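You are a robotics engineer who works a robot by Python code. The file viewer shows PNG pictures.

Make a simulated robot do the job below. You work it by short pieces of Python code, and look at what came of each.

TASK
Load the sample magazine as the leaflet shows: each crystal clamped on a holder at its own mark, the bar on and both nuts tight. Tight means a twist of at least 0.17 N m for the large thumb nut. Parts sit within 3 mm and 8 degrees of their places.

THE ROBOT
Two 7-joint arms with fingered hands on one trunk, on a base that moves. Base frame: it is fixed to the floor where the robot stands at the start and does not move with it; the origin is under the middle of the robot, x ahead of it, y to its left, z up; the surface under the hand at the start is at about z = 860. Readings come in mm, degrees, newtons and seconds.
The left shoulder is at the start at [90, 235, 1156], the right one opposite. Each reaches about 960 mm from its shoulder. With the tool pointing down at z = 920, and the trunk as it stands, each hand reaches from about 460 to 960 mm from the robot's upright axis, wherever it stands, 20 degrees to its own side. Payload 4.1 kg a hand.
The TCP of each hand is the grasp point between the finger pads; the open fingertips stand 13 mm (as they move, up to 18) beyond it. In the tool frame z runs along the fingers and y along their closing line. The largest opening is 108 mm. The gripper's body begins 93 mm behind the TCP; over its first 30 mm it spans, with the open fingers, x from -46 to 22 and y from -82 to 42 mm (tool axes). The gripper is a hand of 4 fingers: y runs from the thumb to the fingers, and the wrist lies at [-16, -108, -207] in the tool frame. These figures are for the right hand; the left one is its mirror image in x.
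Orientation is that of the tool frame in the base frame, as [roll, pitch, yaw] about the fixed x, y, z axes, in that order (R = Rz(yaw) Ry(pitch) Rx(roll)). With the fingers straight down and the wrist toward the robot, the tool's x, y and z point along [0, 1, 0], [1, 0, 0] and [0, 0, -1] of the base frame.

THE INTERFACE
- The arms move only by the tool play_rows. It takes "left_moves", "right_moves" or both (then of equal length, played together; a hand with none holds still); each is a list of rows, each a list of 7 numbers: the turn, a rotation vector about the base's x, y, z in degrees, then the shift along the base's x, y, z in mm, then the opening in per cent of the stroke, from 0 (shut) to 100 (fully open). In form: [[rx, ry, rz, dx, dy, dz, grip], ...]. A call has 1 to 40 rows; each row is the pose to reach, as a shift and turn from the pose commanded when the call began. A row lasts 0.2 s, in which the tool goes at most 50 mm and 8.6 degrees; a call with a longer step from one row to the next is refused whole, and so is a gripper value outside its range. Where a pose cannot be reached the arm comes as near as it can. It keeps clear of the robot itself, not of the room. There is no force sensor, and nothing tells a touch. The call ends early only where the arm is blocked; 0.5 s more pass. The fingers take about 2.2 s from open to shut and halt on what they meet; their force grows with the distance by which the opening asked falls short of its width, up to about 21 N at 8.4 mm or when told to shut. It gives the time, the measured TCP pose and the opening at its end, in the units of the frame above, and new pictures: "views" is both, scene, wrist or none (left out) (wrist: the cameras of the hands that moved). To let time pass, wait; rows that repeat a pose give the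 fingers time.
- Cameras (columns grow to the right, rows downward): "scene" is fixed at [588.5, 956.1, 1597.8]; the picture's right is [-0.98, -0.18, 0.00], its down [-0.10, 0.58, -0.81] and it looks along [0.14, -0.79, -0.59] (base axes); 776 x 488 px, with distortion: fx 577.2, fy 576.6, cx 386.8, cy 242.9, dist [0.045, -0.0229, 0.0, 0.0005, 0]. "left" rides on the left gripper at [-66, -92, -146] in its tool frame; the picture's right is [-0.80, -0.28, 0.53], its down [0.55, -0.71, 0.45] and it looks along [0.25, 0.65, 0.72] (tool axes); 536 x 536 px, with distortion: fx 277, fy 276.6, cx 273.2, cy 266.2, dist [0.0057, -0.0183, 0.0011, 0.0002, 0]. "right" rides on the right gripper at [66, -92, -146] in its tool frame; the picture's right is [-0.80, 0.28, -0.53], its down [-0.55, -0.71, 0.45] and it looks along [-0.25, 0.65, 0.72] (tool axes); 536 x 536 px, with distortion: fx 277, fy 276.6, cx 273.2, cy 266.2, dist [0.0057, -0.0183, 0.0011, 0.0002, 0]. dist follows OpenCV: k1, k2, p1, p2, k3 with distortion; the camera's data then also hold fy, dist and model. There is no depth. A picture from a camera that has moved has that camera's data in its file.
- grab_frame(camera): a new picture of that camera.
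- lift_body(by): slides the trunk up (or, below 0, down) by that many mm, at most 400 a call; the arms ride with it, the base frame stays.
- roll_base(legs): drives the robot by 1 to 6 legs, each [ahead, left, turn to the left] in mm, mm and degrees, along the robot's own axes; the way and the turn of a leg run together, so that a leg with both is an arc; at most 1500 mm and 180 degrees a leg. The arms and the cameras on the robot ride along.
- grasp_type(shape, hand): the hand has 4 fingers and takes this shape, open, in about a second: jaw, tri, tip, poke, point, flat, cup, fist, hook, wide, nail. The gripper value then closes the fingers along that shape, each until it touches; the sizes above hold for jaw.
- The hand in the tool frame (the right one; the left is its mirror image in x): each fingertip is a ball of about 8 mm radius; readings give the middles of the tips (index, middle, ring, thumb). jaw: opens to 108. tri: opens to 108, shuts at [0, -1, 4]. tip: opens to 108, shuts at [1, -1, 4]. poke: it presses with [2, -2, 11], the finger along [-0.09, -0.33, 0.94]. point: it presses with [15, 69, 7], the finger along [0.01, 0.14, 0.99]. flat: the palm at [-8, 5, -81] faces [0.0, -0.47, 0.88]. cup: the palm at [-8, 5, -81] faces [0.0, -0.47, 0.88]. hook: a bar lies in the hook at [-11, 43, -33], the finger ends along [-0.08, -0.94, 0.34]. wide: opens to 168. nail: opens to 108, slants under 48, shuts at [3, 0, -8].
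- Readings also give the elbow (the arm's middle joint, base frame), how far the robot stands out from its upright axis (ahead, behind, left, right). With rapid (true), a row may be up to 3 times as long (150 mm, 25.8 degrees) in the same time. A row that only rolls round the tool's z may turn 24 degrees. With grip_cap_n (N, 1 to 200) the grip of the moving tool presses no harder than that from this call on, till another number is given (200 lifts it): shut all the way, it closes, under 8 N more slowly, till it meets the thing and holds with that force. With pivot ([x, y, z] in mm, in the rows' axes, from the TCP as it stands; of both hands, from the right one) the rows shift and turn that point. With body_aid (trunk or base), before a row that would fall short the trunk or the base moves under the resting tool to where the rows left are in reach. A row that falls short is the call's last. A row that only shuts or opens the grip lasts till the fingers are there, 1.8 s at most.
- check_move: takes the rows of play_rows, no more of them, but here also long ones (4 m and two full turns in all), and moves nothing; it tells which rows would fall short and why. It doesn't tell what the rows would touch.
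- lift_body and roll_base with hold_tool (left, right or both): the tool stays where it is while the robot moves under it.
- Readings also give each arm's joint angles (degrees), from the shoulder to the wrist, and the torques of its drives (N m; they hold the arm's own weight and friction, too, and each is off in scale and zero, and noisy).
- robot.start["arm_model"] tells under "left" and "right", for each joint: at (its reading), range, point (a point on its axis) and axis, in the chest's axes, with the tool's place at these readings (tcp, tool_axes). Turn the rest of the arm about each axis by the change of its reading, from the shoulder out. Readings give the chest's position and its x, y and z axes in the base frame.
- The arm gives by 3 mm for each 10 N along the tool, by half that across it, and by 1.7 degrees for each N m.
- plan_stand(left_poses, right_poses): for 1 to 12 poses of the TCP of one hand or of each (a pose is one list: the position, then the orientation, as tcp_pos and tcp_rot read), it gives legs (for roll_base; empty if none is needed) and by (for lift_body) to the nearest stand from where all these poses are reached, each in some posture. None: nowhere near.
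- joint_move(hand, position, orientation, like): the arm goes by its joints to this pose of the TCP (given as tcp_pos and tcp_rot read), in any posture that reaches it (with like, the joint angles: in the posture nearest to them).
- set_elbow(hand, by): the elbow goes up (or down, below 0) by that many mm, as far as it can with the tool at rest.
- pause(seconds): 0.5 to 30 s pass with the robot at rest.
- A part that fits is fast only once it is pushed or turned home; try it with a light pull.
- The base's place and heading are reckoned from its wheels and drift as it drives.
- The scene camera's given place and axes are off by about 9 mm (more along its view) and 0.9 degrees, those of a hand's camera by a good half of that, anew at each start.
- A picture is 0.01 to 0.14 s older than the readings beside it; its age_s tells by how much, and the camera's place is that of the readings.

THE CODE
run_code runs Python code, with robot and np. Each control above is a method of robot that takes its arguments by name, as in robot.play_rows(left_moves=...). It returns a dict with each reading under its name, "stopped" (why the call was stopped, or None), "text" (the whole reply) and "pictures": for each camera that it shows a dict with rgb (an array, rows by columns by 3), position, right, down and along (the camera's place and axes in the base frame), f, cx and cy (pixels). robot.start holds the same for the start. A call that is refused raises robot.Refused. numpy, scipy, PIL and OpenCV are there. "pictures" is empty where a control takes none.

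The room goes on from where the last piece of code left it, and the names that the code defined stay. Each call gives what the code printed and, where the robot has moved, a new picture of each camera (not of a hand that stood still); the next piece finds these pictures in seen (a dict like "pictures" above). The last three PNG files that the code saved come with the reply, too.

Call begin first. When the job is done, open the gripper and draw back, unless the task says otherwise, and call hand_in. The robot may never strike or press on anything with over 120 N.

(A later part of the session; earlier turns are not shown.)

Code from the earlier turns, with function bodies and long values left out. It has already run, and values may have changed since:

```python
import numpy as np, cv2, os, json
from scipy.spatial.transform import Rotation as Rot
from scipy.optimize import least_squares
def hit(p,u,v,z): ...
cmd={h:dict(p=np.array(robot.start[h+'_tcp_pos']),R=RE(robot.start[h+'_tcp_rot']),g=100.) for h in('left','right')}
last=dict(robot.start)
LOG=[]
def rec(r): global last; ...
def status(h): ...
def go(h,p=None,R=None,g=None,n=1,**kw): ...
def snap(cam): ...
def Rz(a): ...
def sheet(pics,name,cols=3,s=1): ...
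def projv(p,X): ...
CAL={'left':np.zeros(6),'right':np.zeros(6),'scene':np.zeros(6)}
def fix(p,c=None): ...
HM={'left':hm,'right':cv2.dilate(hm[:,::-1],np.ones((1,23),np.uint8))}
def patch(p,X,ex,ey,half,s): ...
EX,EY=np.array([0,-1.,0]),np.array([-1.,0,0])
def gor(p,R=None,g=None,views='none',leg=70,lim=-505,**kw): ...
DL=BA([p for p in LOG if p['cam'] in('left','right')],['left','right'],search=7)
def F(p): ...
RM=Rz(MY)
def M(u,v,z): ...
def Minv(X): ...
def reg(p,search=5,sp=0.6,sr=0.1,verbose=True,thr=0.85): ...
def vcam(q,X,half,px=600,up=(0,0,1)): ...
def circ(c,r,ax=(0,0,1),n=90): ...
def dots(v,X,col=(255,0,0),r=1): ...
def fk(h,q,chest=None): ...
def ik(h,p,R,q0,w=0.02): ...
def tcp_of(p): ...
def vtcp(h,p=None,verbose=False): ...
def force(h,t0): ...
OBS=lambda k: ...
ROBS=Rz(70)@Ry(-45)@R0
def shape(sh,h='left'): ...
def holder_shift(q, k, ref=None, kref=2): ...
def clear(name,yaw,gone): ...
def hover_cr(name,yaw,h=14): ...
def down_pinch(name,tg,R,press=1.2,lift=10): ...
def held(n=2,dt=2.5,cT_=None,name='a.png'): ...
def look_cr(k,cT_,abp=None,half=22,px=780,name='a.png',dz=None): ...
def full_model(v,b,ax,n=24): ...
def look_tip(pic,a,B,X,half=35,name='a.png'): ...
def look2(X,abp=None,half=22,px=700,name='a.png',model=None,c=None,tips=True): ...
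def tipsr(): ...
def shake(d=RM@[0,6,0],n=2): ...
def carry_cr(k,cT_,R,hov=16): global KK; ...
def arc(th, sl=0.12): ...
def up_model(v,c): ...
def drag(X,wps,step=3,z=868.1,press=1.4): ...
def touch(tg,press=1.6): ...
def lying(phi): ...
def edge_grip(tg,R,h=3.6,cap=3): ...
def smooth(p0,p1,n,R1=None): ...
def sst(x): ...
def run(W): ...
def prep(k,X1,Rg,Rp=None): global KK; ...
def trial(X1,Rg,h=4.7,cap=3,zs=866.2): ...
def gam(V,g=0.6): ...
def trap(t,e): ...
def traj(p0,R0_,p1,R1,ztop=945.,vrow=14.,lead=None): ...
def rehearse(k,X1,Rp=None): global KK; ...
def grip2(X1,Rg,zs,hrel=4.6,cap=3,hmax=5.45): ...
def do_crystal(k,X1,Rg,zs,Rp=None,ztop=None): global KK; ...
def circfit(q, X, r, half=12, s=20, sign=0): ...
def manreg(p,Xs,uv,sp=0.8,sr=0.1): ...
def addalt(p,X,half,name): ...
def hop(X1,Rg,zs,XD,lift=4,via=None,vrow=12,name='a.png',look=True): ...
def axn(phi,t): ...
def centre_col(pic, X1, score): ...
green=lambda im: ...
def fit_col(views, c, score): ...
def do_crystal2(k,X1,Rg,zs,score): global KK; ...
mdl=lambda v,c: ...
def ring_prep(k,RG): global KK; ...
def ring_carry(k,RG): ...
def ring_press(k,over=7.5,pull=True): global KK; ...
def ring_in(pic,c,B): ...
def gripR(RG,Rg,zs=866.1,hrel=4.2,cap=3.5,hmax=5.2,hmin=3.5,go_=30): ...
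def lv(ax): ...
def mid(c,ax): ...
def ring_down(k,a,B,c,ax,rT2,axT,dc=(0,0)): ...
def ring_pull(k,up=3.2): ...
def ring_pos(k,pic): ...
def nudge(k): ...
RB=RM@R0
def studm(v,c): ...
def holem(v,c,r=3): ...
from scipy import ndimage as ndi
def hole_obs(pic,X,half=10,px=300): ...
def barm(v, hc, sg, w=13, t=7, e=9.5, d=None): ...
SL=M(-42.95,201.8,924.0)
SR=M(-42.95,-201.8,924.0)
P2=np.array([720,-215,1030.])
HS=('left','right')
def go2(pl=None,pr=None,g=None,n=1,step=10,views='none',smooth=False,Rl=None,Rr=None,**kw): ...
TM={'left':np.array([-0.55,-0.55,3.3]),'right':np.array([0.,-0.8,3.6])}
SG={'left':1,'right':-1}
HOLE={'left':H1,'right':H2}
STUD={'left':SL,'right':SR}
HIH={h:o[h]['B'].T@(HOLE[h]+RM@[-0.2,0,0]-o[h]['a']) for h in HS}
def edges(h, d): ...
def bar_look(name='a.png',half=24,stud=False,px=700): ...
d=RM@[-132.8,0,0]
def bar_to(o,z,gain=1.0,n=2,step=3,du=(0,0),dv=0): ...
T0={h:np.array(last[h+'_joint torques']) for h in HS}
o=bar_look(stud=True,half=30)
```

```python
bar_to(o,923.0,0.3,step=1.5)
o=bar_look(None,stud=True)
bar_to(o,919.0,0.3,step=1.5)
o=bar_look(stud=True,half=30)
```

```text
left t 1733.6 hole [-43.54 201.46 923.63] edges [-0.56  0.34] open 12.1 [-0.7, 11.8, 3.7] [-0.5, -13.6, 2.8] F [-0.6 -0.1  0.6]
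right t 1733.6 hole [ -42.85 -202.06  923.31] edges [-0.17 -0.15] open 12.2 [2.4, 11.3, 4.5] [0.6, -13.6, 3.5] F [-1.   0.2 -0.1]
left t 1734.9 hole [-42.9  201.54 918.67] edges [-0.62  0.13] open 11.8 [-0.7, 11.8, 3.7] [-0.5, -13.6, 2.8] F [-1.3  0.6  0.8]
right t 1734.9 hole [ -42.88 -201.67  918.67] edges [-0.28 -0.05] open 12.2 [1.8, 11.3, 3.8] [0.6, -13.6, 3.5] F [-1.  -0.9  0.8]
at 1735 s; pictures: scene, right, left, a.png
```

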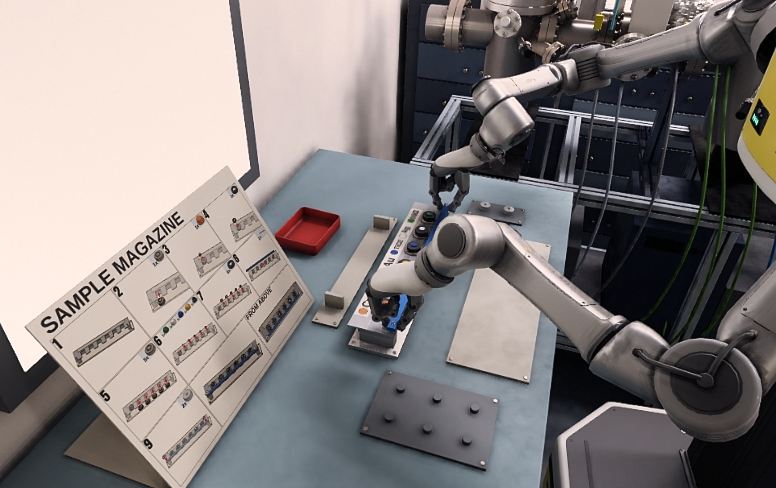

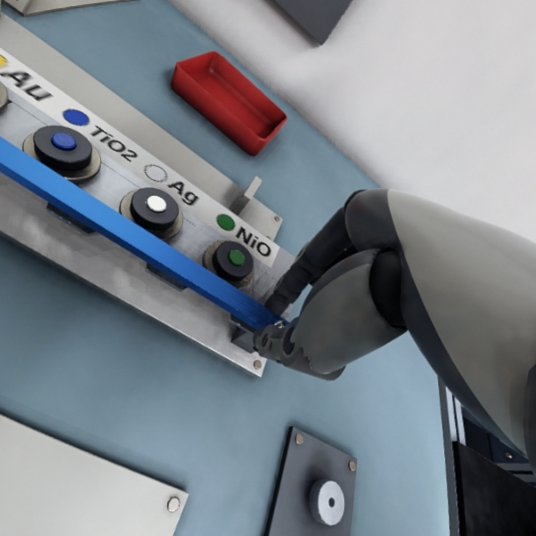

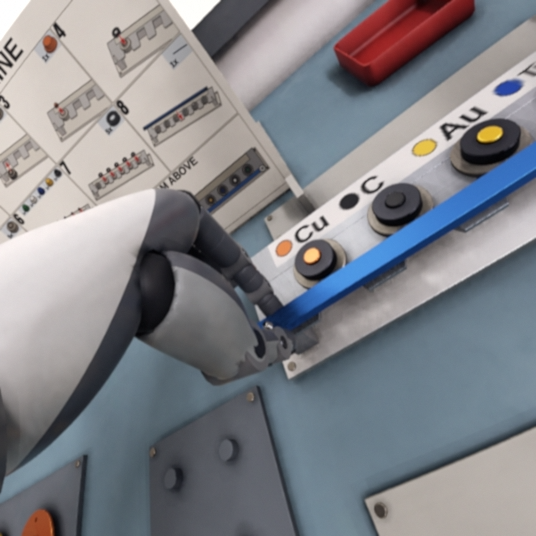

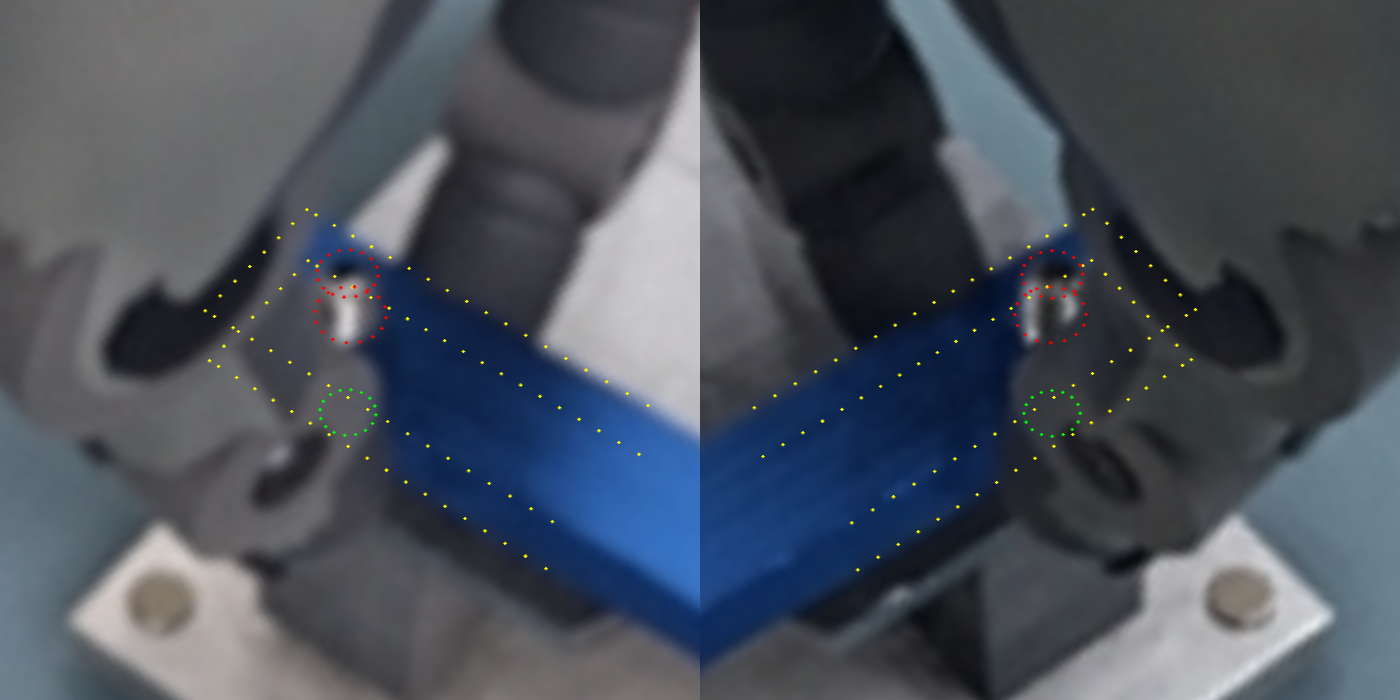

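```python
T0={h:np.array(last[h+'_joint torques']) for h in HS}
go2(cmd['left']['p']-[0,0,2.2],cmd['right']['p']-[0,0,2.2],n=3)
o=bar_look(None,stud=True)
if all(o[h]['X'][2]<917.1 for h in HS):
    go2(cmd['left']['p']-[0,0,1.5],cmd['right']['p']-[0,0,1.5],n=2); o=bar_look(None,stud=True)
go2(cmd['left']['p']+[0,0,.6],cmd['right']['p']+[0,0,.6],n=2,grip_cap_n=2)
for g in (11,13,15,18): go('right',g=g,n=2,quiet=True)
for g in (11,13,15,18): go('left',g=g,n=2,quiet=True)
go2(g=22,n=2)
go2(cmd['left']['p']+[0,0,35],cmd['right']['p']+[0,0,35],step=6,smooth=True)
go2(M(-43,235,955),M(-43,-235,955),step=12,smooth=True)
vs=[]
for h in HS:
    a,B,pic=vtcp(h); v=vcam(F(pic),STUD[h]-[0,0,12],26,700); barm(v,np.r_[STUD[h][:2],911.4],SG[h],14,7,10); dots(v,circ(STUD[h],2.5,n=16)); vs.append(v)
sheet(vs,'a.png',2); print(last['right_elbow'])
```

```text
left t 1736.0 hole [-42.79 201.75 917.55] edges [-0.7   0.03] open 11.8 [-0.7, 11.8, 3.7] [-0.5, -13.6, 2.8] F [-2.5 -1.6  4.9]
right t 1736.0 hole [ -42.9  -201.96  917.08] edges [-1.13 -0.07] open 12.2 [1.8, 11.3, 3.8] [0.6, -13.6, 3.5] F [ 0.1  0.9 -0.1]
[339.1, -480.2, 1177.1]
at 1748 s; pictures: scene, right, left, a.png
```

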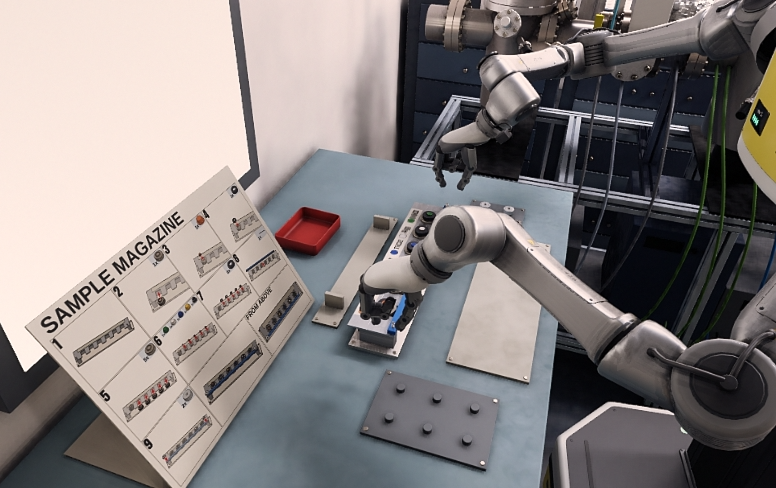

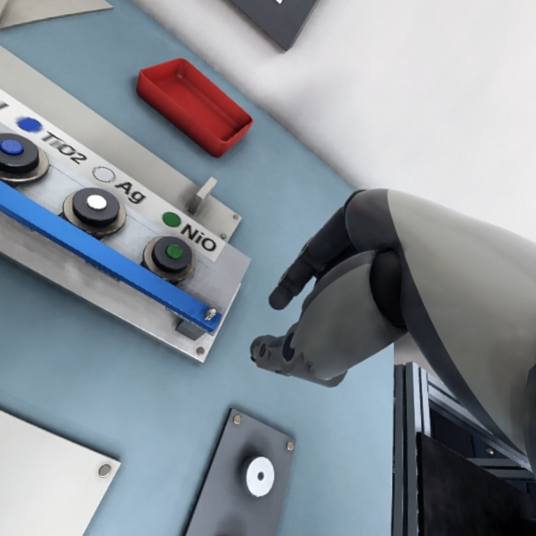

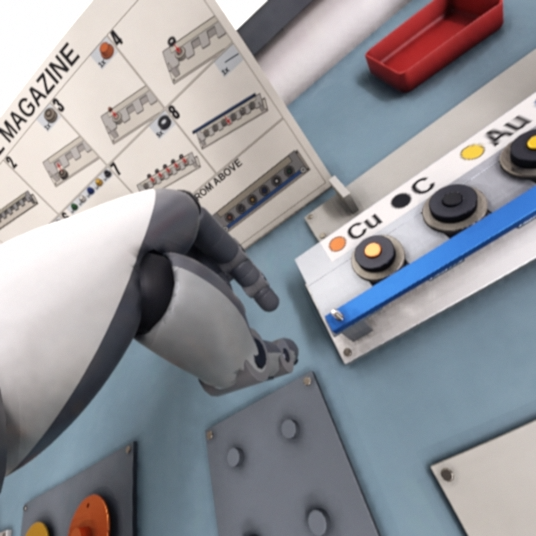

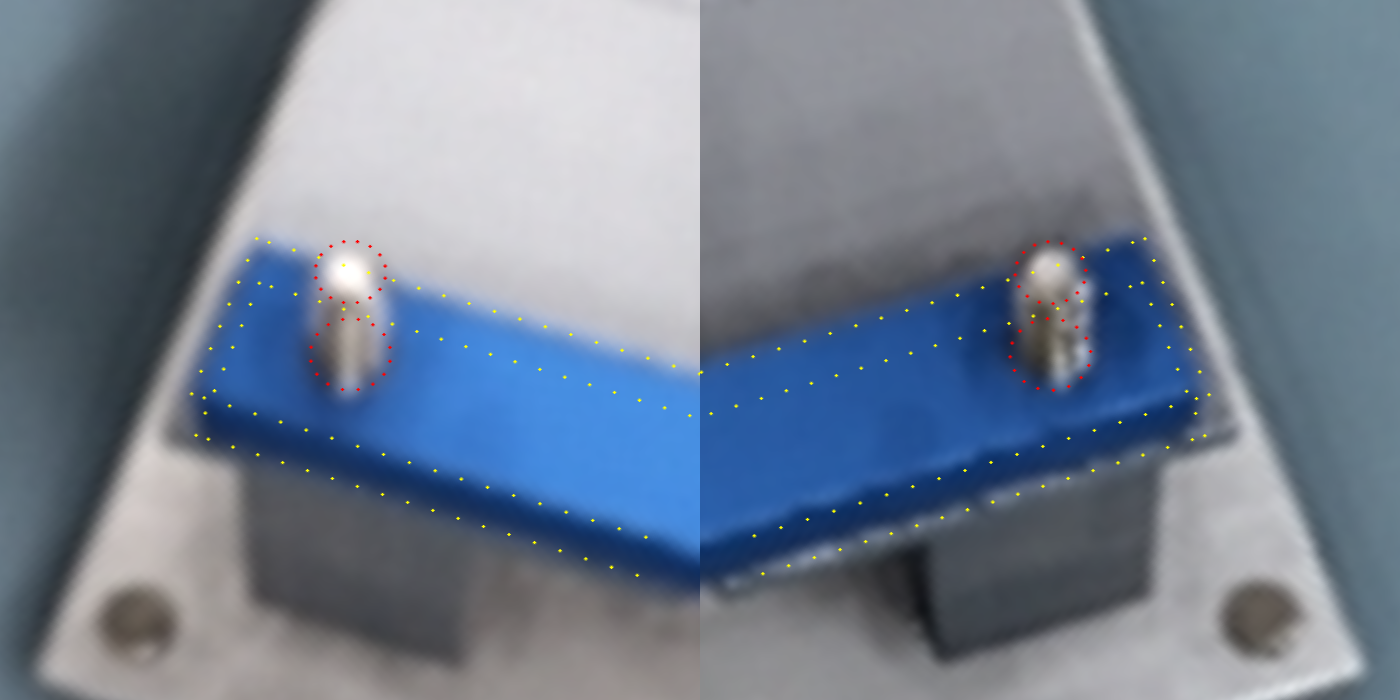

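```python
pr=o['right']['pic']; 
q=F(LOG[1113])
for uv in ((352,190),(200,75),(425,400),(432,520)): print(uv,np.round(Minv(hit(q,*uv,860.8))),np.round(hit(q,*uv,860.8)))
PRn=[snap('right')]; reg(PRn[0])
for p in ([820,-330,1000],[780,-330,990],[850,-300,1000]):
    qq,e=ik('right',np.array(p,float),RB,np.array(last['right_joint angles'])); print(p,np.round(qq),round(e,1),np.round(fk('right',qq)[2][3]))
N1=np.array([544.0,-245.0,879.9]); N2=np.array([488.3,-237.2,881.8])
v=vcam(F(PRn[0]),N1-[0,0,5],25,600); dots(v,circ(N1,12,n=40)); sheet([v],'a.png',1)
```

```text
(352, 190) [ 410. -268.  861.] [1070. -285.  861.]
(200, 75) [371.  74. 861.] [1078.   59.  861.]
(425, 400) [  68. -460.  861.] [ 705. -429.  861.]
(432, 520) [ -67. -463.  861.] [ 571. -413.  861.]
reg 1152 8 rms 0.14 [-0.61 -0.92 -0.47  0.06 -0.09  0.1 ]
[820, -330, 1000] [  56.   44.  -38.   54. -132.   59. -157.] 0.0 [ 394. -435. 1217.]
[780, -330, 990] [  52.   49.  -40.   66. -132.   60. -149.] 0.0 [ 367. -468. 1211.]
[850, -300, 1000] [  61.   38.  -37.   44. -134.   57. -159.] 0.0 [ 420. -392. 1223.]
at 1748 s; pictures: a.png
```

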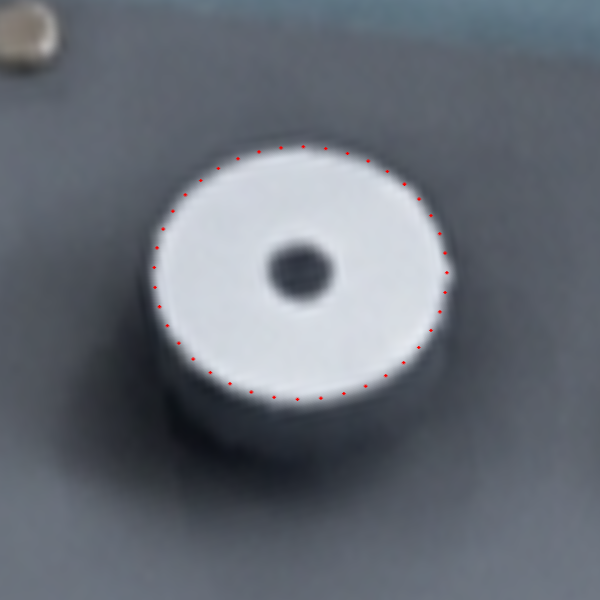

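```python
gor(np.array([680,-210,990.]),RB,step=25,leg=100); gor(np.array([810,-310,1000.]),RB,step=25,leg=100)
PN=[]
run(traj(cmd['left']['p'],RB,np.array([560,-60,960.]),RB,975,28))
for p in ([560,-130,950],[540,-200,925],[480,-190,920],[420,-200,925],[470,-270,935]):
    run(traj(cmd['left']['p'],RB,np.array(p,float),RB,max(p[2],cmd['left']['p'][2]),28)); a,B,pic=vtcp('left',verbose=True); PN.append(pic); status('left')
vs=[]
for N in (N1,N2):
    for p in PN:
        v=vcam(F(p),N-[0,0,5],22,390); dots(v,circ(N,12,n=40)); vs.append(v)
sheet(vs,'a.png',5)
```

```text
right t 1749.7 p [ 679.2 -209.9  991.2] err [-0.8  0.1  1.2] rerr [-0.09  0.11 -0.05] open 22.5 q [50.4, 49.8, -46.2, 95.6, -141.0, 76.1, -123.1]
  elbow [359.0, -476.1, 1203.6] [737.0, 289.0, 563.0, 556.0]
right t 1752.3 p [ 810.3 -310.   999.2] err [ 0.3  0.  -0.8] rerr [0.03 0.2  0.15] open 22.5 q [57.3, 46.2, -43.5, 60.1, -130.2, 59.8, -149.8]
  elbow [392.4, -446.0, 1227.9] [859.0, 289.0, 563.0, 524.0]
reg 1153 2 rms 0.16 [-1.37  0.11  0.79 -0.01 -0.08  0.19]
left t 1758.4 p [ 557.8 -131.3  950.5] err [-2.2 -1.3  0.5] rerr [-0.   -0.    0.15] open 24.0 q [45.3, 6.0, -66.0, 99.1, 8.1, -94.9, 73.1]
reg 1154 too few
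left t 1760.2 p [ 539.2 -200.1  925.8] err [-0.8 -0.1  0.8] rerr [ 0.28 -0.14 -0.05] open 24.0 q [48.9, -1.6, -72.5, 88.7, 8.6, -91.8, 80.1]
reg 1155 too few
left t 1761.9 p [ 478.2 -189.5  919.6] err [-1.8  0.5 -0.4] rerr [ 0.17 -0.23 -0.05] open 24.0 q [44.0, -0.7, -76.5, 97.5, 4.4, -98.2, 83.2]
reg 1156 too few
left t 1763.4 p [ 418.1 -199.4  925.2] err [-1.9  0.6  0.2] rerr [ 0.06 -0.31  0.05] open 24.0 q [46.8, -1.7, -84.5, 103.6, 7.1, -104.7, 93.2]
reg 1157 too few
left t 1765.3 p [ 468.2 -269.7  935.6] err [-1.8  0.3  0.6] rerr [ 0.09 -0.11  0.05] open 24.0 q [67.5, -6.3, -90.1, 89.5, 26.7, -92.2, 105.4]
at 1765 s; pictures: scene, right, left, a.png
```

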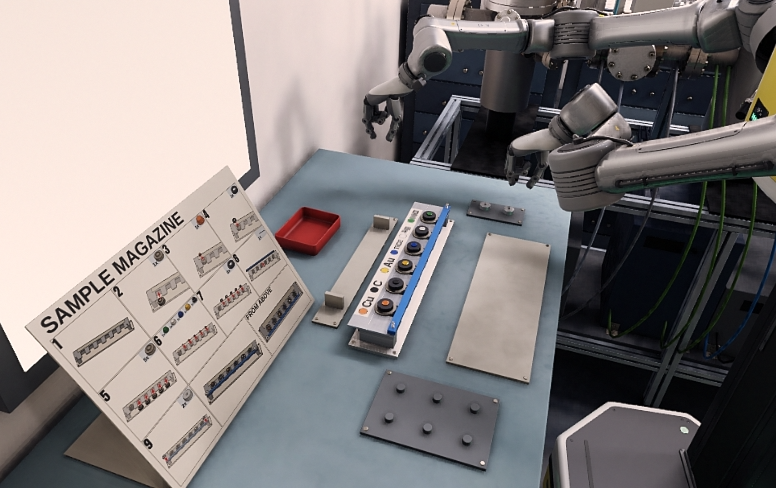

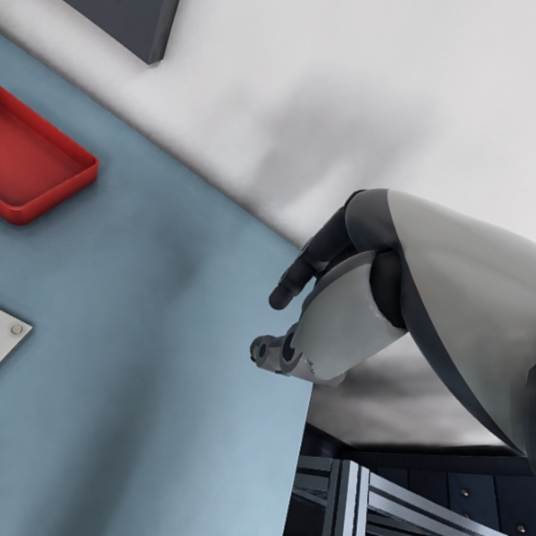

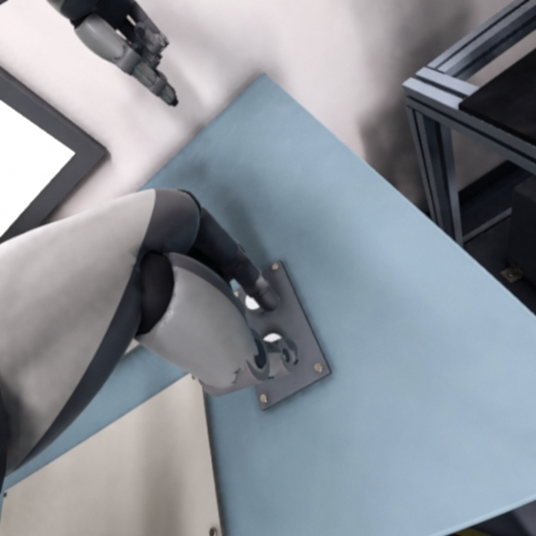

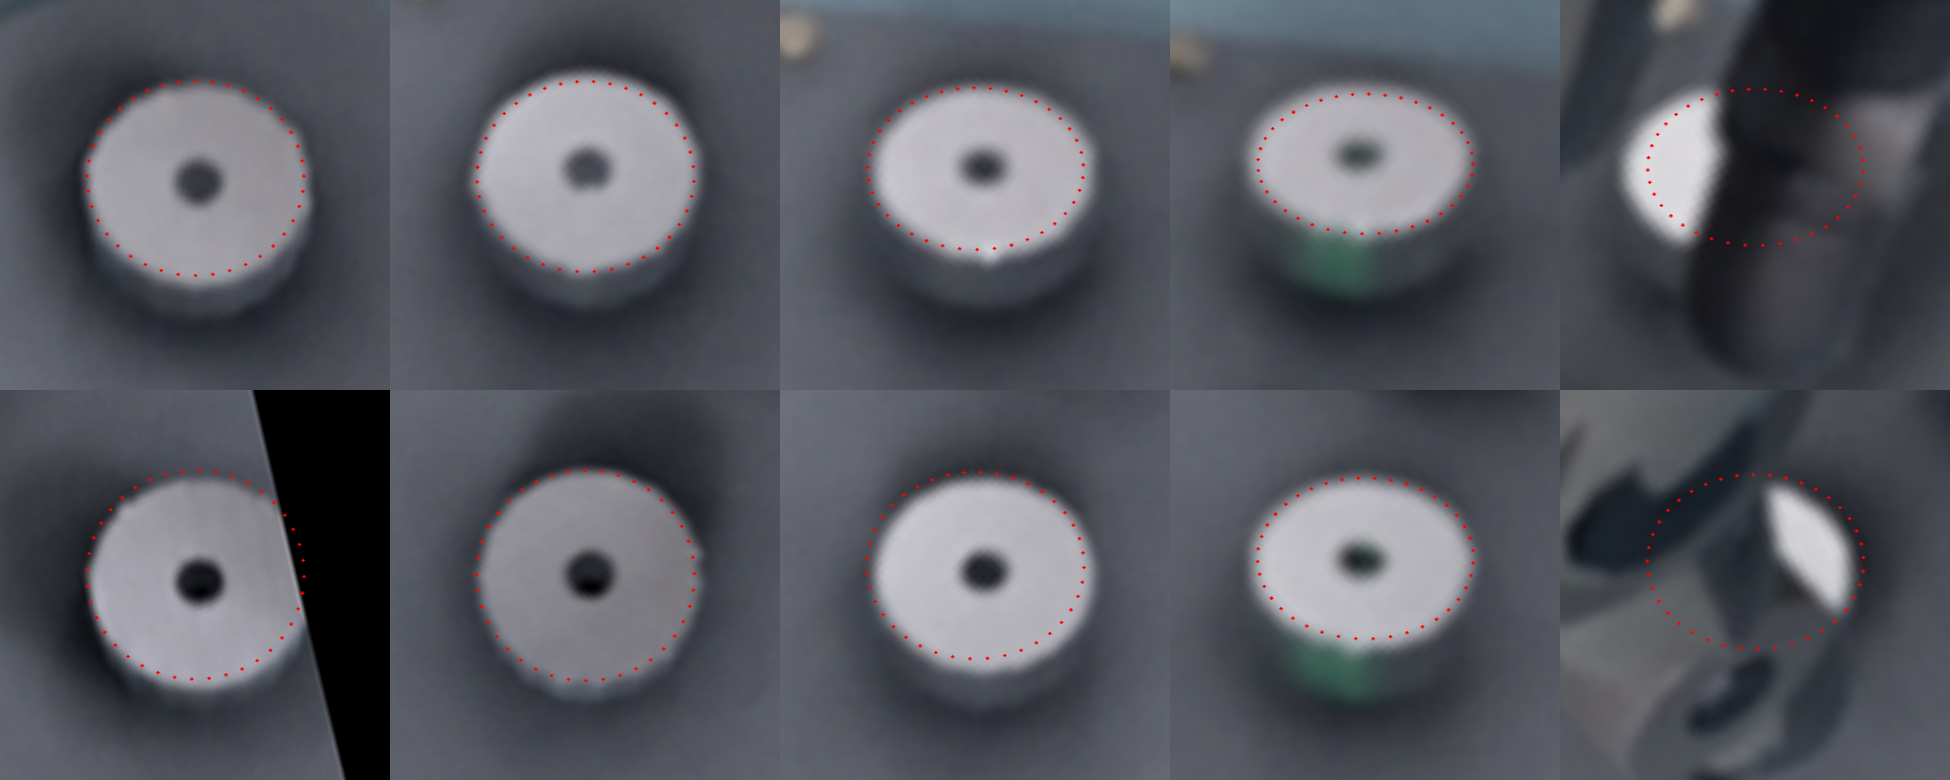

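```python
q=F(PN[-1]); SC=[hit(q,*uv,866.6) for uv in ((275,266),(236,294),(318,368),(263,398))]
print(np.round(SC,1))
def blob(pic,X,r,sign,half=None,px=160):
    half=half or r*3.2; q=F(pic); uv=projv(q,np.array(X)[None])[0]
    if not(10<uv[0]<526 and 10<uv[1]<526): return None
    im,ok=patch(q,np.array(X),EX,EY,half,8)
    if not ok.all(): return None
    g=cv2.GaussianBlur(im.astype(np.float32).mean(2),(0,0),2)*sign; n=g.shape[0]; c=n//2; yy,xx=np.mgrid[:n,:n]
    gs=cv2.GaussianBlur(g,(0,0),r*4); gs[np.hypot(yy-c,xx-c)>(half-r*1.5)*8]=-1e9; j=np.unravel_index(gs.argmax(),gs.shape); d=np.hypot(yy-j[0],xx-j[1])/8
    hi=np.median(g[d<r*.6]); lo=np.median(g[(d>r*1.35)&(d<r*1.7)])
    if hi-lo<15: return None
    m=(g>(hi+lo)/2)&(d<r*1.6); m=ndi.binary_fill_holes(m); cy,cx=ndi.center_of_mass(m); rr=np.sqrt(m.sum()/np.pi)/8
    if abs(rr-r)>0.3*r: return None
    return projv(q,(np.array(X)+(cx-c)/8*EX+(cy-c)/8*EY)[None])[0],rr
pts=[(s,3.3,1) for s in SC]+[(N1,2.6,-1),(N2-[0,0,1.5],2.6,-1)]
PB=[p for p in LOG[1108:] if p['cam']!='scene' and np.linalg.norm(np.array(p['position'])[:2]-[500,-230])<150]
keep=[]
for p in PB:
    if all(np.linalg.norm(np.array(p['position'])-k['position'])>8 for k in keep): keep.append(p)
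PB=keep; OB=[]
for i,p in enumerate(PB):
    row=[]
    for j,(X,r,sg) in enumerate(pts):
        b=blob(p,X,r,sg)
        if b: OB.append((i,j,b[0])); row.append((j,round(b[1],1)))
    print(p['id'],p['cam'],p['id'] in DL,row)
nP=len(pts)
def fb(x):
    X=x[:nP*3].reshape(-1,3); D=x[nP*3:].reshape(-1,6); Q=[fix(p,CAL[p['cam']]+D[i]) for i,p in enumerate(PB)]
    out=[(projv(Q[i],X[j][None])[0]-uv)/0.15 for i,j,uv in OB]
    for i,p in enumerate(PB):
        if p['cam']=='right' and p['id'] in DL: out.append((D[i]-DL[p['id']])/[.3,.3,.3,.05,.05,.05])
        else: out.append(D[i]/[.8,.8,.8,.12,.12,.12])
    out.append((X[:4,2]-X[:4,2].mean())/0.1); out.append([(X[4,2]-X[5,2])/0.1])
    return np.concatenate(out)
s=least_squares(fb,np.r_[np.array([p[0] for p in pts]).ravel(),np.zeros(6*len(PB))],loss='soft_l1')
XB=s.x[:nP*3].reshape(-1,3); DB=s.x[nP*3:].reshape(-1,6); print(XB,np.round(Minv(XB[4]),1),np.round(Minv(XB[5]),1)); print(np.round(DB,2)); print(np.round(s.fun[:2*len(OB)]*.15,2))
```

```text
[[ 569.3 -274.8  866.6]
 [ 576.2 -219.6  866.6]
 [ 453.5 -259.1  866.6]
 [ 461.8 -203.4  866.6]]
1110 right True []
1112 right True []
1151 right True [(4, np.float64(2.6))]
1153 left True [(0, np.float64(3.5)), (4, np.float64(2.6))]
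1154 left False [(0, np.float64(3.6)), (4, np.float64(2.5)), (5, np.float64(2.6))]
1155 left False [(1, np.float64(3.1)), (4, np.float64(2.4)), (5, np.float64(2.4))]
[[ 569.93 -277.59  867.49]
 [ 577.13 -221.67  867.49]
 [ 447.74 -260.21  867.49]
 [ 465.63 -193.85  867.49]
 [ 544.03 -245.46  879.21]
 [ 488.26 -237.81  879.22]] [-116.5 -300.5  879.2] [-172.8 -300.5  879.2]
[[-0.39 -0.71  0.06 -0.05  0.    0.05]
 [ 0.09 -0.54 -0.14  0.12 -0.04  0.03]
 [-0.47 -0.92 -0.48  0.06 -0.08  0.09]
 [-1.77 -0.02  0.33  0.01 -0.1  -0.01]
 [ 0.66  0.43  0.43 -0.03  0.06  0.04]
 [-0.08  0.42 -0.33 -0.03 -0.02 -0.02]]
[ 0.02  0.   -0.01 -0.04 -0.01  0.03  0.01  0.04  0.04 -0.   -0.03 -0.02 -0.   -0.   -0.06 -0.02  0.05  0.03]
at 1765 s; pictures: none, as the robot has not moved
```

```python
c=(XB[4]+XB[5])/2; 
S0=np.r_[XB[0][:2],866.8]; S1=np.r_[XB[1][:2],866.8]
SC=[S0,S1,np.r_[2*c[:2]-S1[:2],866.8],np.r_[2*c[:2]-S0[:2],866.8]]
pts=[(s_,3.4,1) for s_ in SC]+[(XB[4].copy(),2.55,-1),(XB[5].copy(),2.55,-1)]
def blob(pic,X,r,sign,half=None):
    half=half or r*2.8; q=F(pic); uv=projv(q,np.array(X)[None])[0]
    if not(8<uv[0]<528 and 8<uv[1]<528): return None
    im,ok=patch(q,np.array(X),EX,EY,half,8)
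    g=cv2.GaussianBlur(im.astype(np.float32).mean(2),(0,0),2)*sign; n=g.shape[0]; c=n//2; yy,xx=np.mgrid[:n,:n]
    if HMUSE and not ok[np.hypot(yy-c,xx-c)<r*8*1.5].all(): return None
    gs=cv2.GaussianBlur(g,(0,0),r*4); gs[np.hypot(yy-c,xx-c)>(half-r*1.7)*8]=-1e9; j=np.unravel_index(gs.argmax(),gs.shape); d=np.hypot(yy-j[0],xx-j[1])/8
    hi=np.median(g[d<r*.6]); lo=np.median(g[(d>r*1.35)&(d<r*1.7)])
    if hi-lo<15: return None
    m=(g>(hi+lo)/2)&(d<r*1.5); m=ndi.binary_fill_holes(m); cy,cx=ndi.center_of_mass(m); rr=np.sqrt(m.sum()/np.pi)/8
    if abs(rr-r)>0.2*r: return None
    return projv(q,(np.array(X)+(cx-c)/8*EX+(cy-c)/8*EY)[None])[0],rr
HMUSE=False
PB=[p for p in LOG[1108:] if p['cam']!='scene' and np.linalg.norm(np.array(p['position'])[:2]-[480,-230])<220]
keep=[]
for p in PB:
    if all(np.linalg.norm(np.array(p['position'])-k['position'])>8 for k in keep): keep.append(p)
PB=keep; OB=[]
for i,p in enumerate(PB):
    row=[]
    for j,(X,r,sg) in enumerate(pts):
        b=blob(p,X,r,sg)
        if b: OB.append((i,j,b[0])); row.append((j,float(round(b[1],1))))
    print(p['id'],p['cam'],p['id'] in DL,row)
s=least_squares(fb,np.r_[np.array([p[0] for p in pts]).ravel(),np.zeros(6*len(PB))],loss='soft_l1')
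XB=s.x[:nP*3].reshape(-1,3); DB=s.x[nP*3:].reshape(-1,6); print(XB,np.round([Minv(x) for x in XB],1)); print(np.round(DB,2)); print(np.round(s.fun[:2*len(OB)]*.15,2))
```

```text
1108 right True []
1110 right True []
1111 right True [(0, 3.5), (1, 3.3), (4, 2.6)]
1112 right True [(0, 3.1), (1, 3.1), (4, 2.5), (5, 2.5)]
1139 right True [(0, 3.5), (1, 3.1), (4, 2.6)]
1145 right True [(0, 3.7), (1, 3.2), (4, 2.6)]
1151 right True [(0, 3.2), (1, 2.9), (4, 2.6)]
1153 left True [(0, 3.5), (4, 2.6), (5, 2.6)]
1154 left False [(0, 3.6), (1, 3.3), (4, 2.5), (5, 2.6)]
1155 left False [(1, 3.1), (4, 2.4), (5, 2.4)]
1156 left False [(3, 3.2), (4, 2.4), (5, 2.4)]
1157 left False [(0, 3.4), (1, 2.9), (2, 3.3), (3, 3.2)]
[[ 569.   -276.33  869.22]
 [ 576.65 -221.05  868.99]
 [ 454.31 -260.71  869.1 ]
 [ 461.87 -205.2   869.11]
 [ 543.62 -244.71  880.65]
 [ 488.22 -237.09  880.65]] [[ -87.6 -327.7  869.2]
 [ -87.6 -271.9  869. ]
 [-203.3 -327.9  869.1]
 [-203.4 -271.8  869.1]
 [-117.  -299.8  880.6]
 [-173.  -299.8  880.6]]
[[-0.19 -0.43 -0.32  0.06 -0.01 -0.03]
 [-0.39 -0.71  0.06 -0.05  0.    0.05]
 [-0.01 -0.5  -0.98 -0.    0.04  0.05]
 [ 0.03 -0.47 -0.31  0.09 -0.03  0.04]
 [-0.08  0.36 -0.99 -0.02 -0.04  0.03]
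 [ 0.36 -0.32  0.31  0.04  0.09 -0.02]
 [-0.42 -0.84 -0.7   0.03 -0.06  0.09]
 [-1.41 -0.02  1.27 -0.03 -0.13  0.01]
 [ 0.15  0.65  0.77 -0.06 -0.01  0.07]
 [-0.82  0.41 -0.1  -0.02 -0.08 -0.  ]
 [ 0.3  -0.01 -0.01 -0.01  0.04  0.  ]
 [-0.02 -1.28 -0.62  0.06 -0.02 -0.02]]
[ 0.04  0.14 -0.03 -0.11  0.01 -0.01  0.17  0.23 -0.16 -0.08  0.03 -0.03 -0.03 -0.   -0.12 -0.1   0.16  0.15 -0.03 -0.03 -0.5  -0.67  0.12  0.27  0.03 -0.
  0.09 -0.03  0.05 -0.11 -0.09  0.2   0.03  0.05 -0.07 -0.02  0.02 -0.02 -0.02  0.29 -0.03 -0.05  0.07 -0.08 -0.01  0.   -0.   -0.03 -0.04  0.01  0.02  0.02
  0.01  0.01  0.02  0.01 -0.02 -0.03  0.12 -0.3  -0.12  0.25 -0.    0.   -0.01 -0.01]
at 1765 s; pictures: none, as the robot has not moved
```

```python
def disc(pic,X,r=12.2):
    q=F(pic); uv=projv(q,np.array(X)[None])[0]
    if not(22<uv[0]<514 and 22<uv[1]<514): return None
    c,rr,n,ok=circfit(q,X,r,half=16,s=12,sign=-1)
    if n<30 or abs(rr-r)>0.6: return None
    return projv(q,c[None])[0],rr
OB0=[o_ for o_ in OB if o_[1]<4]; OBd=[]
for i,p in enumerate(PB):
    row=[]
    for j in (4,5):
        try: b=disc(p,XB[j]-[0,0,.7])
        except Exception: b=None
        if b: OBd.append((i,j,b[0])); row.append((j,float(round(b[1],2))))
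    print(p['id'],row)
def fb2(x):
    X=x[:nP*3].reshape(-1,3); D=x[nP*3:].reshape(-1,6); Q=[fix(p,CAL[p['cam']]+D[i]) for i,p in enumerate(PB)]
    out=[(projv(Q[i],X[j][None])[0]-uv)/0.06 for i,j,uv in OBd]+[(projv(Q[i],X[j][None])[0]-uv)/0.3 for i,j,uv in OB0]
    for i,p in enumerate(PB):
        if p['cam']=='right' and p['id'] in DL: out.append((D[i]-DL[p['id']])/[.3,.3,.3,.05,.05,.05])
        else: out.append(D[i]/[.8,.8,.8,.12,.12,.12])
    out.append((X[:4,2]-X[:4,2].mean())/0.1); out.append([(X[4,2]-X[5,2])/0.1])
    return np.concatenate(out)
s=least_squares(fb2,np.r_[XB.ravel(),DB.ravel()],loss='soft_l1')
XB=s.x[:nP*3].reshape(-1,3); DB=s.x[nP*3:].reshape(-1,6); print(np.round([Minv(x) for x in XB],2)); print(np.round(s.fun[:2*len(OBd)]*.06,2))
for i,p in enumerate(PB):
    if p['cam']=='left': DL[p['id']]=DB[i]
def nutm(v,c,ax=(0,0,1),h=9):
    ax=np.array(ax,float); dots(v,circ(c,12.2,ax,40)); dots(v,circ(c,2.6,ax,12)); dots(v,circ(c-h*ax,12.2,ax,40),(0,255,0)); return v
# low, far views
vs=[]
cand=[]
for p in LOG:
    if p['cam']=='scene': continue
    for N in XB[4:]:
        d=N-p['position']; D=np.linalg.norm(d); el=np.degrees(np.arcsin(-d[2]/D)); uv=projv(F(p),N[None])[0]
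        if 15<uv[0]<520 and 15<uv[1]<520 and HM[p['cam']][int(uv[1]),int(uv[0])]==0 and D<330: cand.append((round(el),round(D),p['id'],N))
cand.sort(key=lambda c:c[0]); print([c[:3] for c in cand[:12]])
snap('scene')
vs=[]
for c in cand[:2]+[(0,0,1156,XB[4]),(0,0,1156,XB[5]),(0,0,1155,XB[4]),(0,0,1112,XB[4])]:
    v=vcam(F(LOG[c[2]]),c[3]-[0,0,7],22,520); gam(v); vs.append(nutm(v,c[3]))
sheet(vs,'a.png',3)
```

```text
1108 []
1110 []
1111 [(4, 12.11)]
1112 [(4, 12.07)]
1139 [(4, 12.14)]
1145 [(4, 12.14)]
1151 [(4, 12.04)]
1153 [(4, 12.28), (5, 12.09)]
1154 [(4, 12.33), (5, 12.33)]
1155 [(4, 12.3), (5, 12.27)]
1156 [(4, 12.53), (5, 12.43)]
1157 []
[[ -87.58 -327.81  869.09]
 [ -87.55 -271.87  869.02]
 [-203.3  -327.77  869.05]
 [-203.36 -271.79  869.05]
 [-117.08 -299.81  880.52]
 [-172.95 -299.84  880.52]]
[-0.    0.    0.   -0.   -0.   -0.01  0.   -0.   -0.01  0.02 -0.01  0.    0.   -0.01  0.03 -0.01 -0.02  0.   -0.02  0.    0.01  0.   -0.   -0.    0.    0.  ]
[(26, 290, 898), (26, 290, 899), (27, 292, 897), (27, 292, 900), (27, 291, 901), (27, 291, 902), (27, 292, 903), (27, 292, 904), (27, 292, 905), (27, 292, 906), (27, 291, 907), (27, 291, 908)]
Traceback (most recent call last):
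  File "code209", line 41, in <module>
    v=vcam(F(LOG[c[2]]),c[3]-[0,0,7],22,520); gam(v); vs.append(nutm(v,c[3]))
                                              ~~~^^^
  File "code142", line 8, in gam
    for w in V: w['rgb']=(255*(w['rgb']/255.)**g).astype(np.uint8)
                               ~^^^^^^^
TypeError: string indices must be integers, not 'str'
at 1765 s; pictures: none, as the robot has not moved
```

```python
snap('scene'); vs=[]
for c in [(0,0,898,XB[5]),(0,0,898,XB[4]),(0,0,1156,XB[4]),(0,0,1156,XB[5]),(0,0,1155,XB[4]),(0,0,1112,XB[4])]:
    v=vcam(F(LOG[c[2]]),c[3]-[0,0,7],22,520); gam([v]); vs.append(nutm(v,c[3]))
sheet(vs,'a.png',3)
```

```text
at 1765 s; pictures: a.png
```

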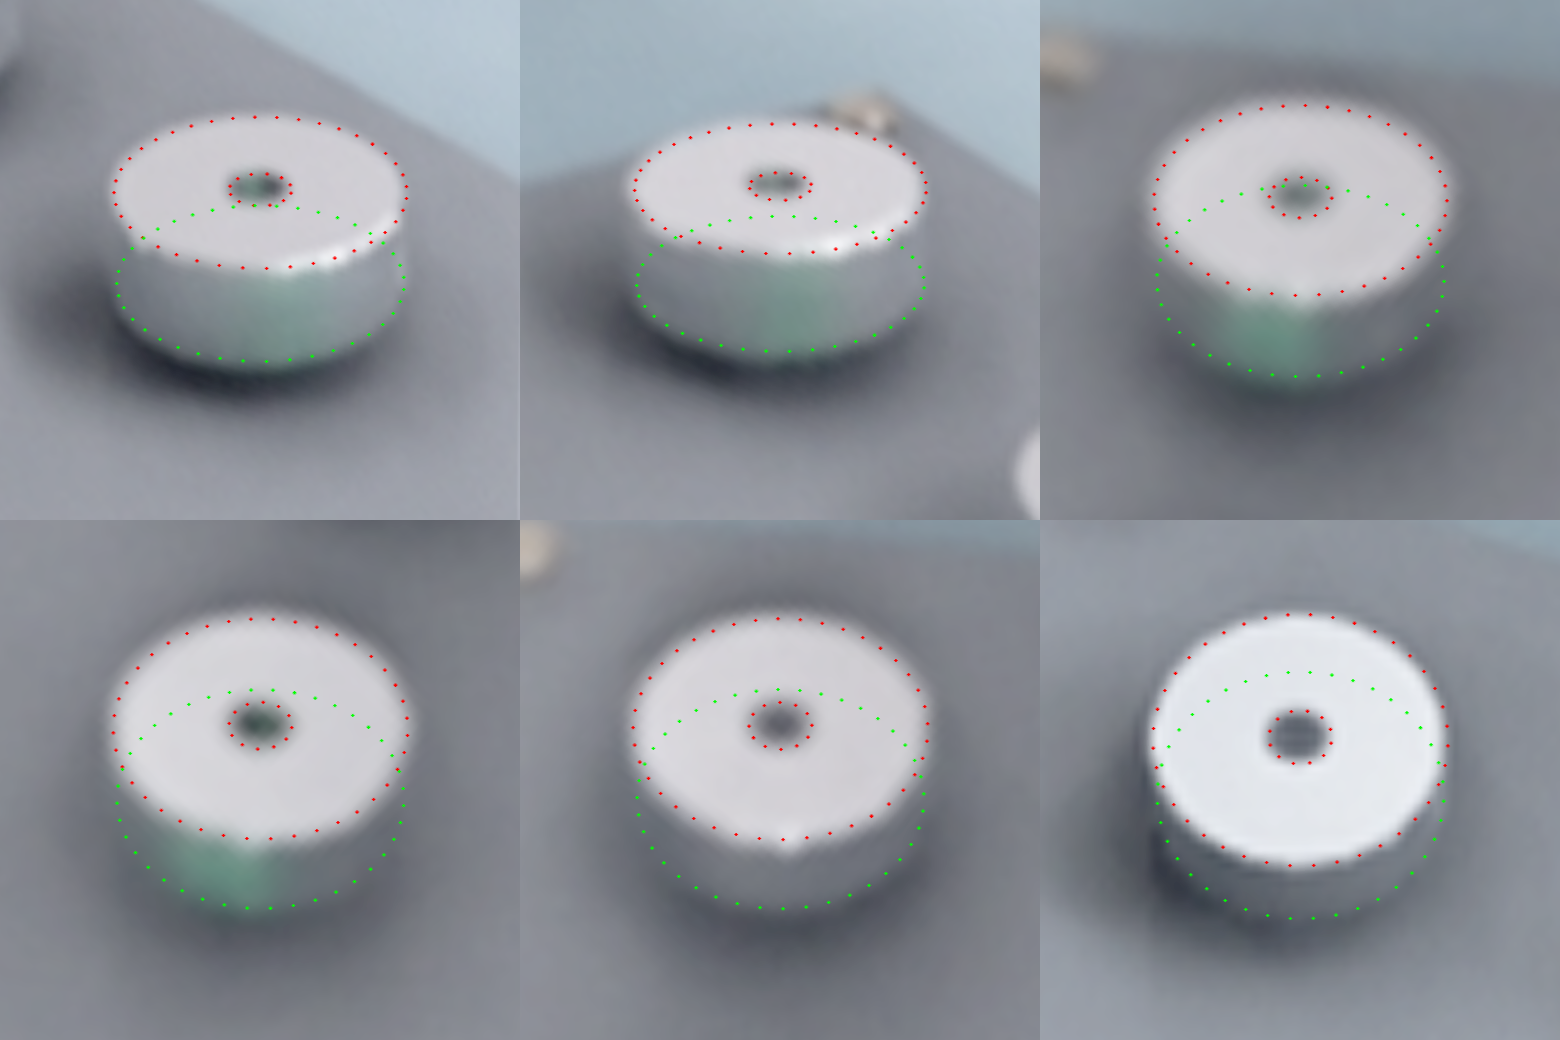

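```python
NUT=[M(-117.05,-299.82,880.5),M(-172.95,-299.82,880.5)]
run(traj(cmd['left']['p'],RB,np.array([600,80,985.]),RB,985,28)); status('left'); print(last['left_elbow'])
if last['left_elbow'][2]>1130:
    rec(robot.set_elbow(hand='left',by=float(1100-last['left_elbow'][2]))); status('left'); print(last['left_elbow'])
for S in (SR,SL):
    for y in (60,45,30,0,-45,-60):
        q_,e=ik('left',S,Rz(y)@RB,np.array([45,15,-55,90,10,-78,58.])); print(np.round(S[:2]),y,np.round(q_),round(e,1),np.round(fk('left',q_)[2][3]))
gor(P2,RB,step=25,leg=100)
P1=OBS(5)+[0,0,45]; q1=[78.2,54.2,-117.9,55.8,-136.9,-65.5,-128.0]
try:
    r=rec(robot.joint_move(hand='right',position=P1.tolist(),orientation=Rot.from_matrix(ROBS).as_euler('xyz',degrees=True).tolist(),like=q1)); print(r['stopped'])
    cmd['right'].update(p=P1.copy(),R=ROBS.copy())
except robot.Refused as e: print('refused',e)
shape('fist','right'); status('right'); print(last['right_elbow'],last['stands out'])
for d in ([60,-60,30],[-10,-70,0],[10,-70,-10],[30,-60,0]):
    q_,e=ik('right',OBS(5)+d,ROBS,np.array(last['right_joint angles'])); pts=fk('right',q_)[2]; print(d,np.round(q_),round(e,1),np.round(pts[3]),np.round(pts[5]))
```

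```text
left t 1769.6 p [598.8  81.2 984.5] err [-1.2  1.2 -0.5] rerr [ 0.09 -0.11  0.05] open 24.0 q [70.0, 48.4, -93.1, 121.0, 28.4, -70.4, 96.9]
[412.7, 434.1, 1276.0]
left t 1770.9 p [598.1  80.8 986.4] err [-1.9  0.8  1.4] rerr [0.   0.   0.05] open 24.0 q [41.3, 35.2, -56.9, 118.9, 20.7, -88.4, 66.5]
[343.5, 408.7, 1104.3]
[ 630. -158.] 60 [  58.  -20.  -54.   44.    5. -104.  114.] 0.0 [ 347.   37. 1133.]
[ 630. -158.] 45 [  53.  -15.  -55.   56.    1. -101.  101.] 0.0 [ 347.   70. 1105.]
[ 630. -158.] 30 [ 50. -10. -57.  65.   0. -96.  89.] 0.0 [ 349.  103. 1088.]
[ 630. -158.] 0 [ 48.  -1. -60.  78.   8. -82.  66.] 0.0 [ 361.  164. 1075.]
[ 630. -158.] -45 [ 52.  10. -61.  83.  37. -61.  23.] 0.0 [ 395.  226. 1105.]
[ 630. -158.] -60 [ 53.   9. -58.  80.  50. -60.   1.] 0.0 [ 400.  223. 1112.]
[686. 242.] 60 [  35.   21.  -36.   87.    0. -103.   87.] 0.0 [ 324.  333. 1048.]
[686. 242.] 45 [ 33.  26. -37.  93.   4. -95.  77.] 0.0 [ 312.  366. 1051.]
[686. 242.] 30 [ 32.  31. -39.  97.  11. -86.  67.] 0.0 [ 302.  399. 1060.]
[686. 242.] 0 [ 33.  42. -43. 100.  28. -66.  44.] 0.0 [ 296.  458. 1099.]
[686. 242.] -45 [ 35.  41. -32.  91.  65. -64. -20.] 0.0 [ 310.  453. 1109.]
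[686. 242.] -60 [ 37.  36. -24.  84.  71. -75. -41.] 0.0 [ 326.  425. 1100.]
right t 1773.7 p [ 720.  -215.4 1028.9] err [ 0.  -0.4 -1.1] rerr [-0.11 -0.09 -0.05] open 22.5 q [55.9, 48.9, -45.8, 88.3, -137.0, 75.6, -127.9]
  elbow [379.7, -462.2, 1227.7] [769.0, 289.0, 479.0, 545.0]
None
right t 1778.5 p [ 703.  -236.5 1019.7] err [ 0.25  0.25 -0.3 ] rerr [0.35 0.09 0.2 ] open 0.1 q [78.0, 55.4, -115.4, 57.2, -139.5, -64.2, -126.7]
[399.7, -462.4, 1325.8] [742.0, 289.0, 478.0, 545.0]
[60, -60, 30] [  67.   37.  -93.    8. -162.  -87. -108.] 0.9 [ 432. -376. 1226.] [ 700. -511. 1075.]
[-10, -70, 0] [  70.   53. -114.   41. -142.  -76. -125.] 0.0 [ 396. -463. 1274.] [ 632. -522. 1045.]
[10, -70, -10] [  67.   47. -112.   30. -143.  -80. -121.] 0.0 [ 406. -437. 1245.] [ 652. -522. 1035.]
[30, -60, 0] [  68.   44. -111.   24. -144.  -81. -117.] 0.0 [ 416. -417. 1239.] [ 672. -512. 1045.]
at 1779 s; pictures: scene, right, left
```

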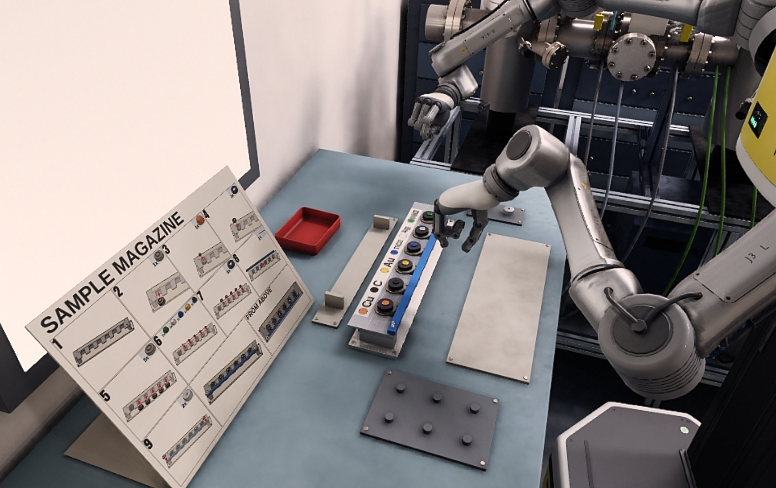

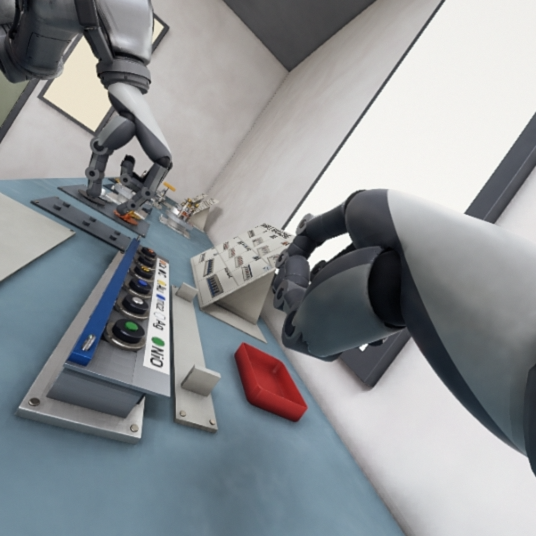

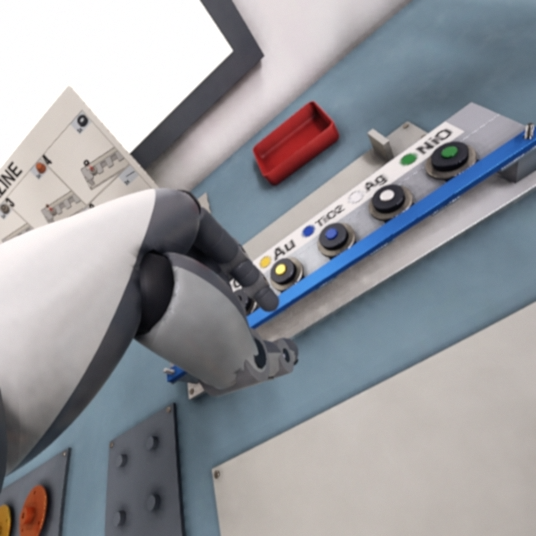

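```python
gor(OBS(5)+[35,-50,15],ROBS,step=20)
RNU=Rz(-15)@RB
for j in range(4):
    lm=dict(X=XB[j].copy(),ex=EX,ey=EY,half=6,name='ns%d'%j)
def nut_reg(pic,nuts=(0,1)):
    Xs=[];uv=[]
    q=F(pic)
    for j in range(4):
        u_=projv(q,XB[j][None])[0]
        if 8<u_[0]<528 and 8<u_[1]<528:
            b=blob(pic,XB[j],3.3,1)
            if b: Xs.append(XB[j]); uv.append(b[0])
    for k in nuts:
        try: b=disc(pic,NUT[k])
        except Exception: b=None
        if b: Xs+=[NUT[k]]*3; uv+=[b[0]]*3
    if Xs: manreg(pic,Xs,uv)
    return tcp_of(pic)
go('left',g=31,n=2,quiet=True)
tg=NUT[0]-[0,0,3.8]-RNU@TM['left']
run(traj(cmd['left']['p'],RB,np.array([560,-150,960.]),RNU,985,28))
run(traj(cmd['left']['p'],RNU,tg+[1,0.5,24],RNU,960,22)); status('left'); print(last['left_elbow'])
pic=snap('left'); a,B=nut_reg(pic); print(a-tg,tipsr())
v=nutm(vcam(F(pic),NUT[0],35,700),NUT[0],h=10)
for i in (0,3): dots(v,circ(a+B@np.array(last['left_fingertips'][i]),6.7,v['along'],24),(255,255,0))
sheet([v],'a.png',1)
```

```text
right t 1779.9 p [ 737.6 -288.   991.9] err [-0.15 -1.25  1.9 ] rerr [0.29 0.21 0.2 ] open 0.1 q [70.4, 46.3, -112.1, 30.4, -143.2, -78.2, -118.0]
  elbow [416.0, -427.0, 1264.1] [776.0, 289.0, 478.0, 555.0]
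left t 1787.5 p [ 542.7 -244.3  904.6] err [-2.64 -0.37  0.6 ] rerr [ 0.09 -0.04 -0.05] open 32.9 q [57.5, -0.7, -80.3, 83.3, 18.7, -76.3, 76.6]
[392.1, 151.6, 1114.2]
manreg [-0.62  0.88  1.   -0.12 -0.06  0.  ] [-0.25  0.4   0.1  -0.03  0.1  -0.03  0.1  -0.03 -0.04 -0.02 -0.04 -0.02 -0.04 -0.02]
[ 0.08  0.95 24.06] (32.9, [0.1, 24.1, 5.1], [2.3, -25.3, 2.6])
at 1787 s; pictures: scene, right, left, a.png
```

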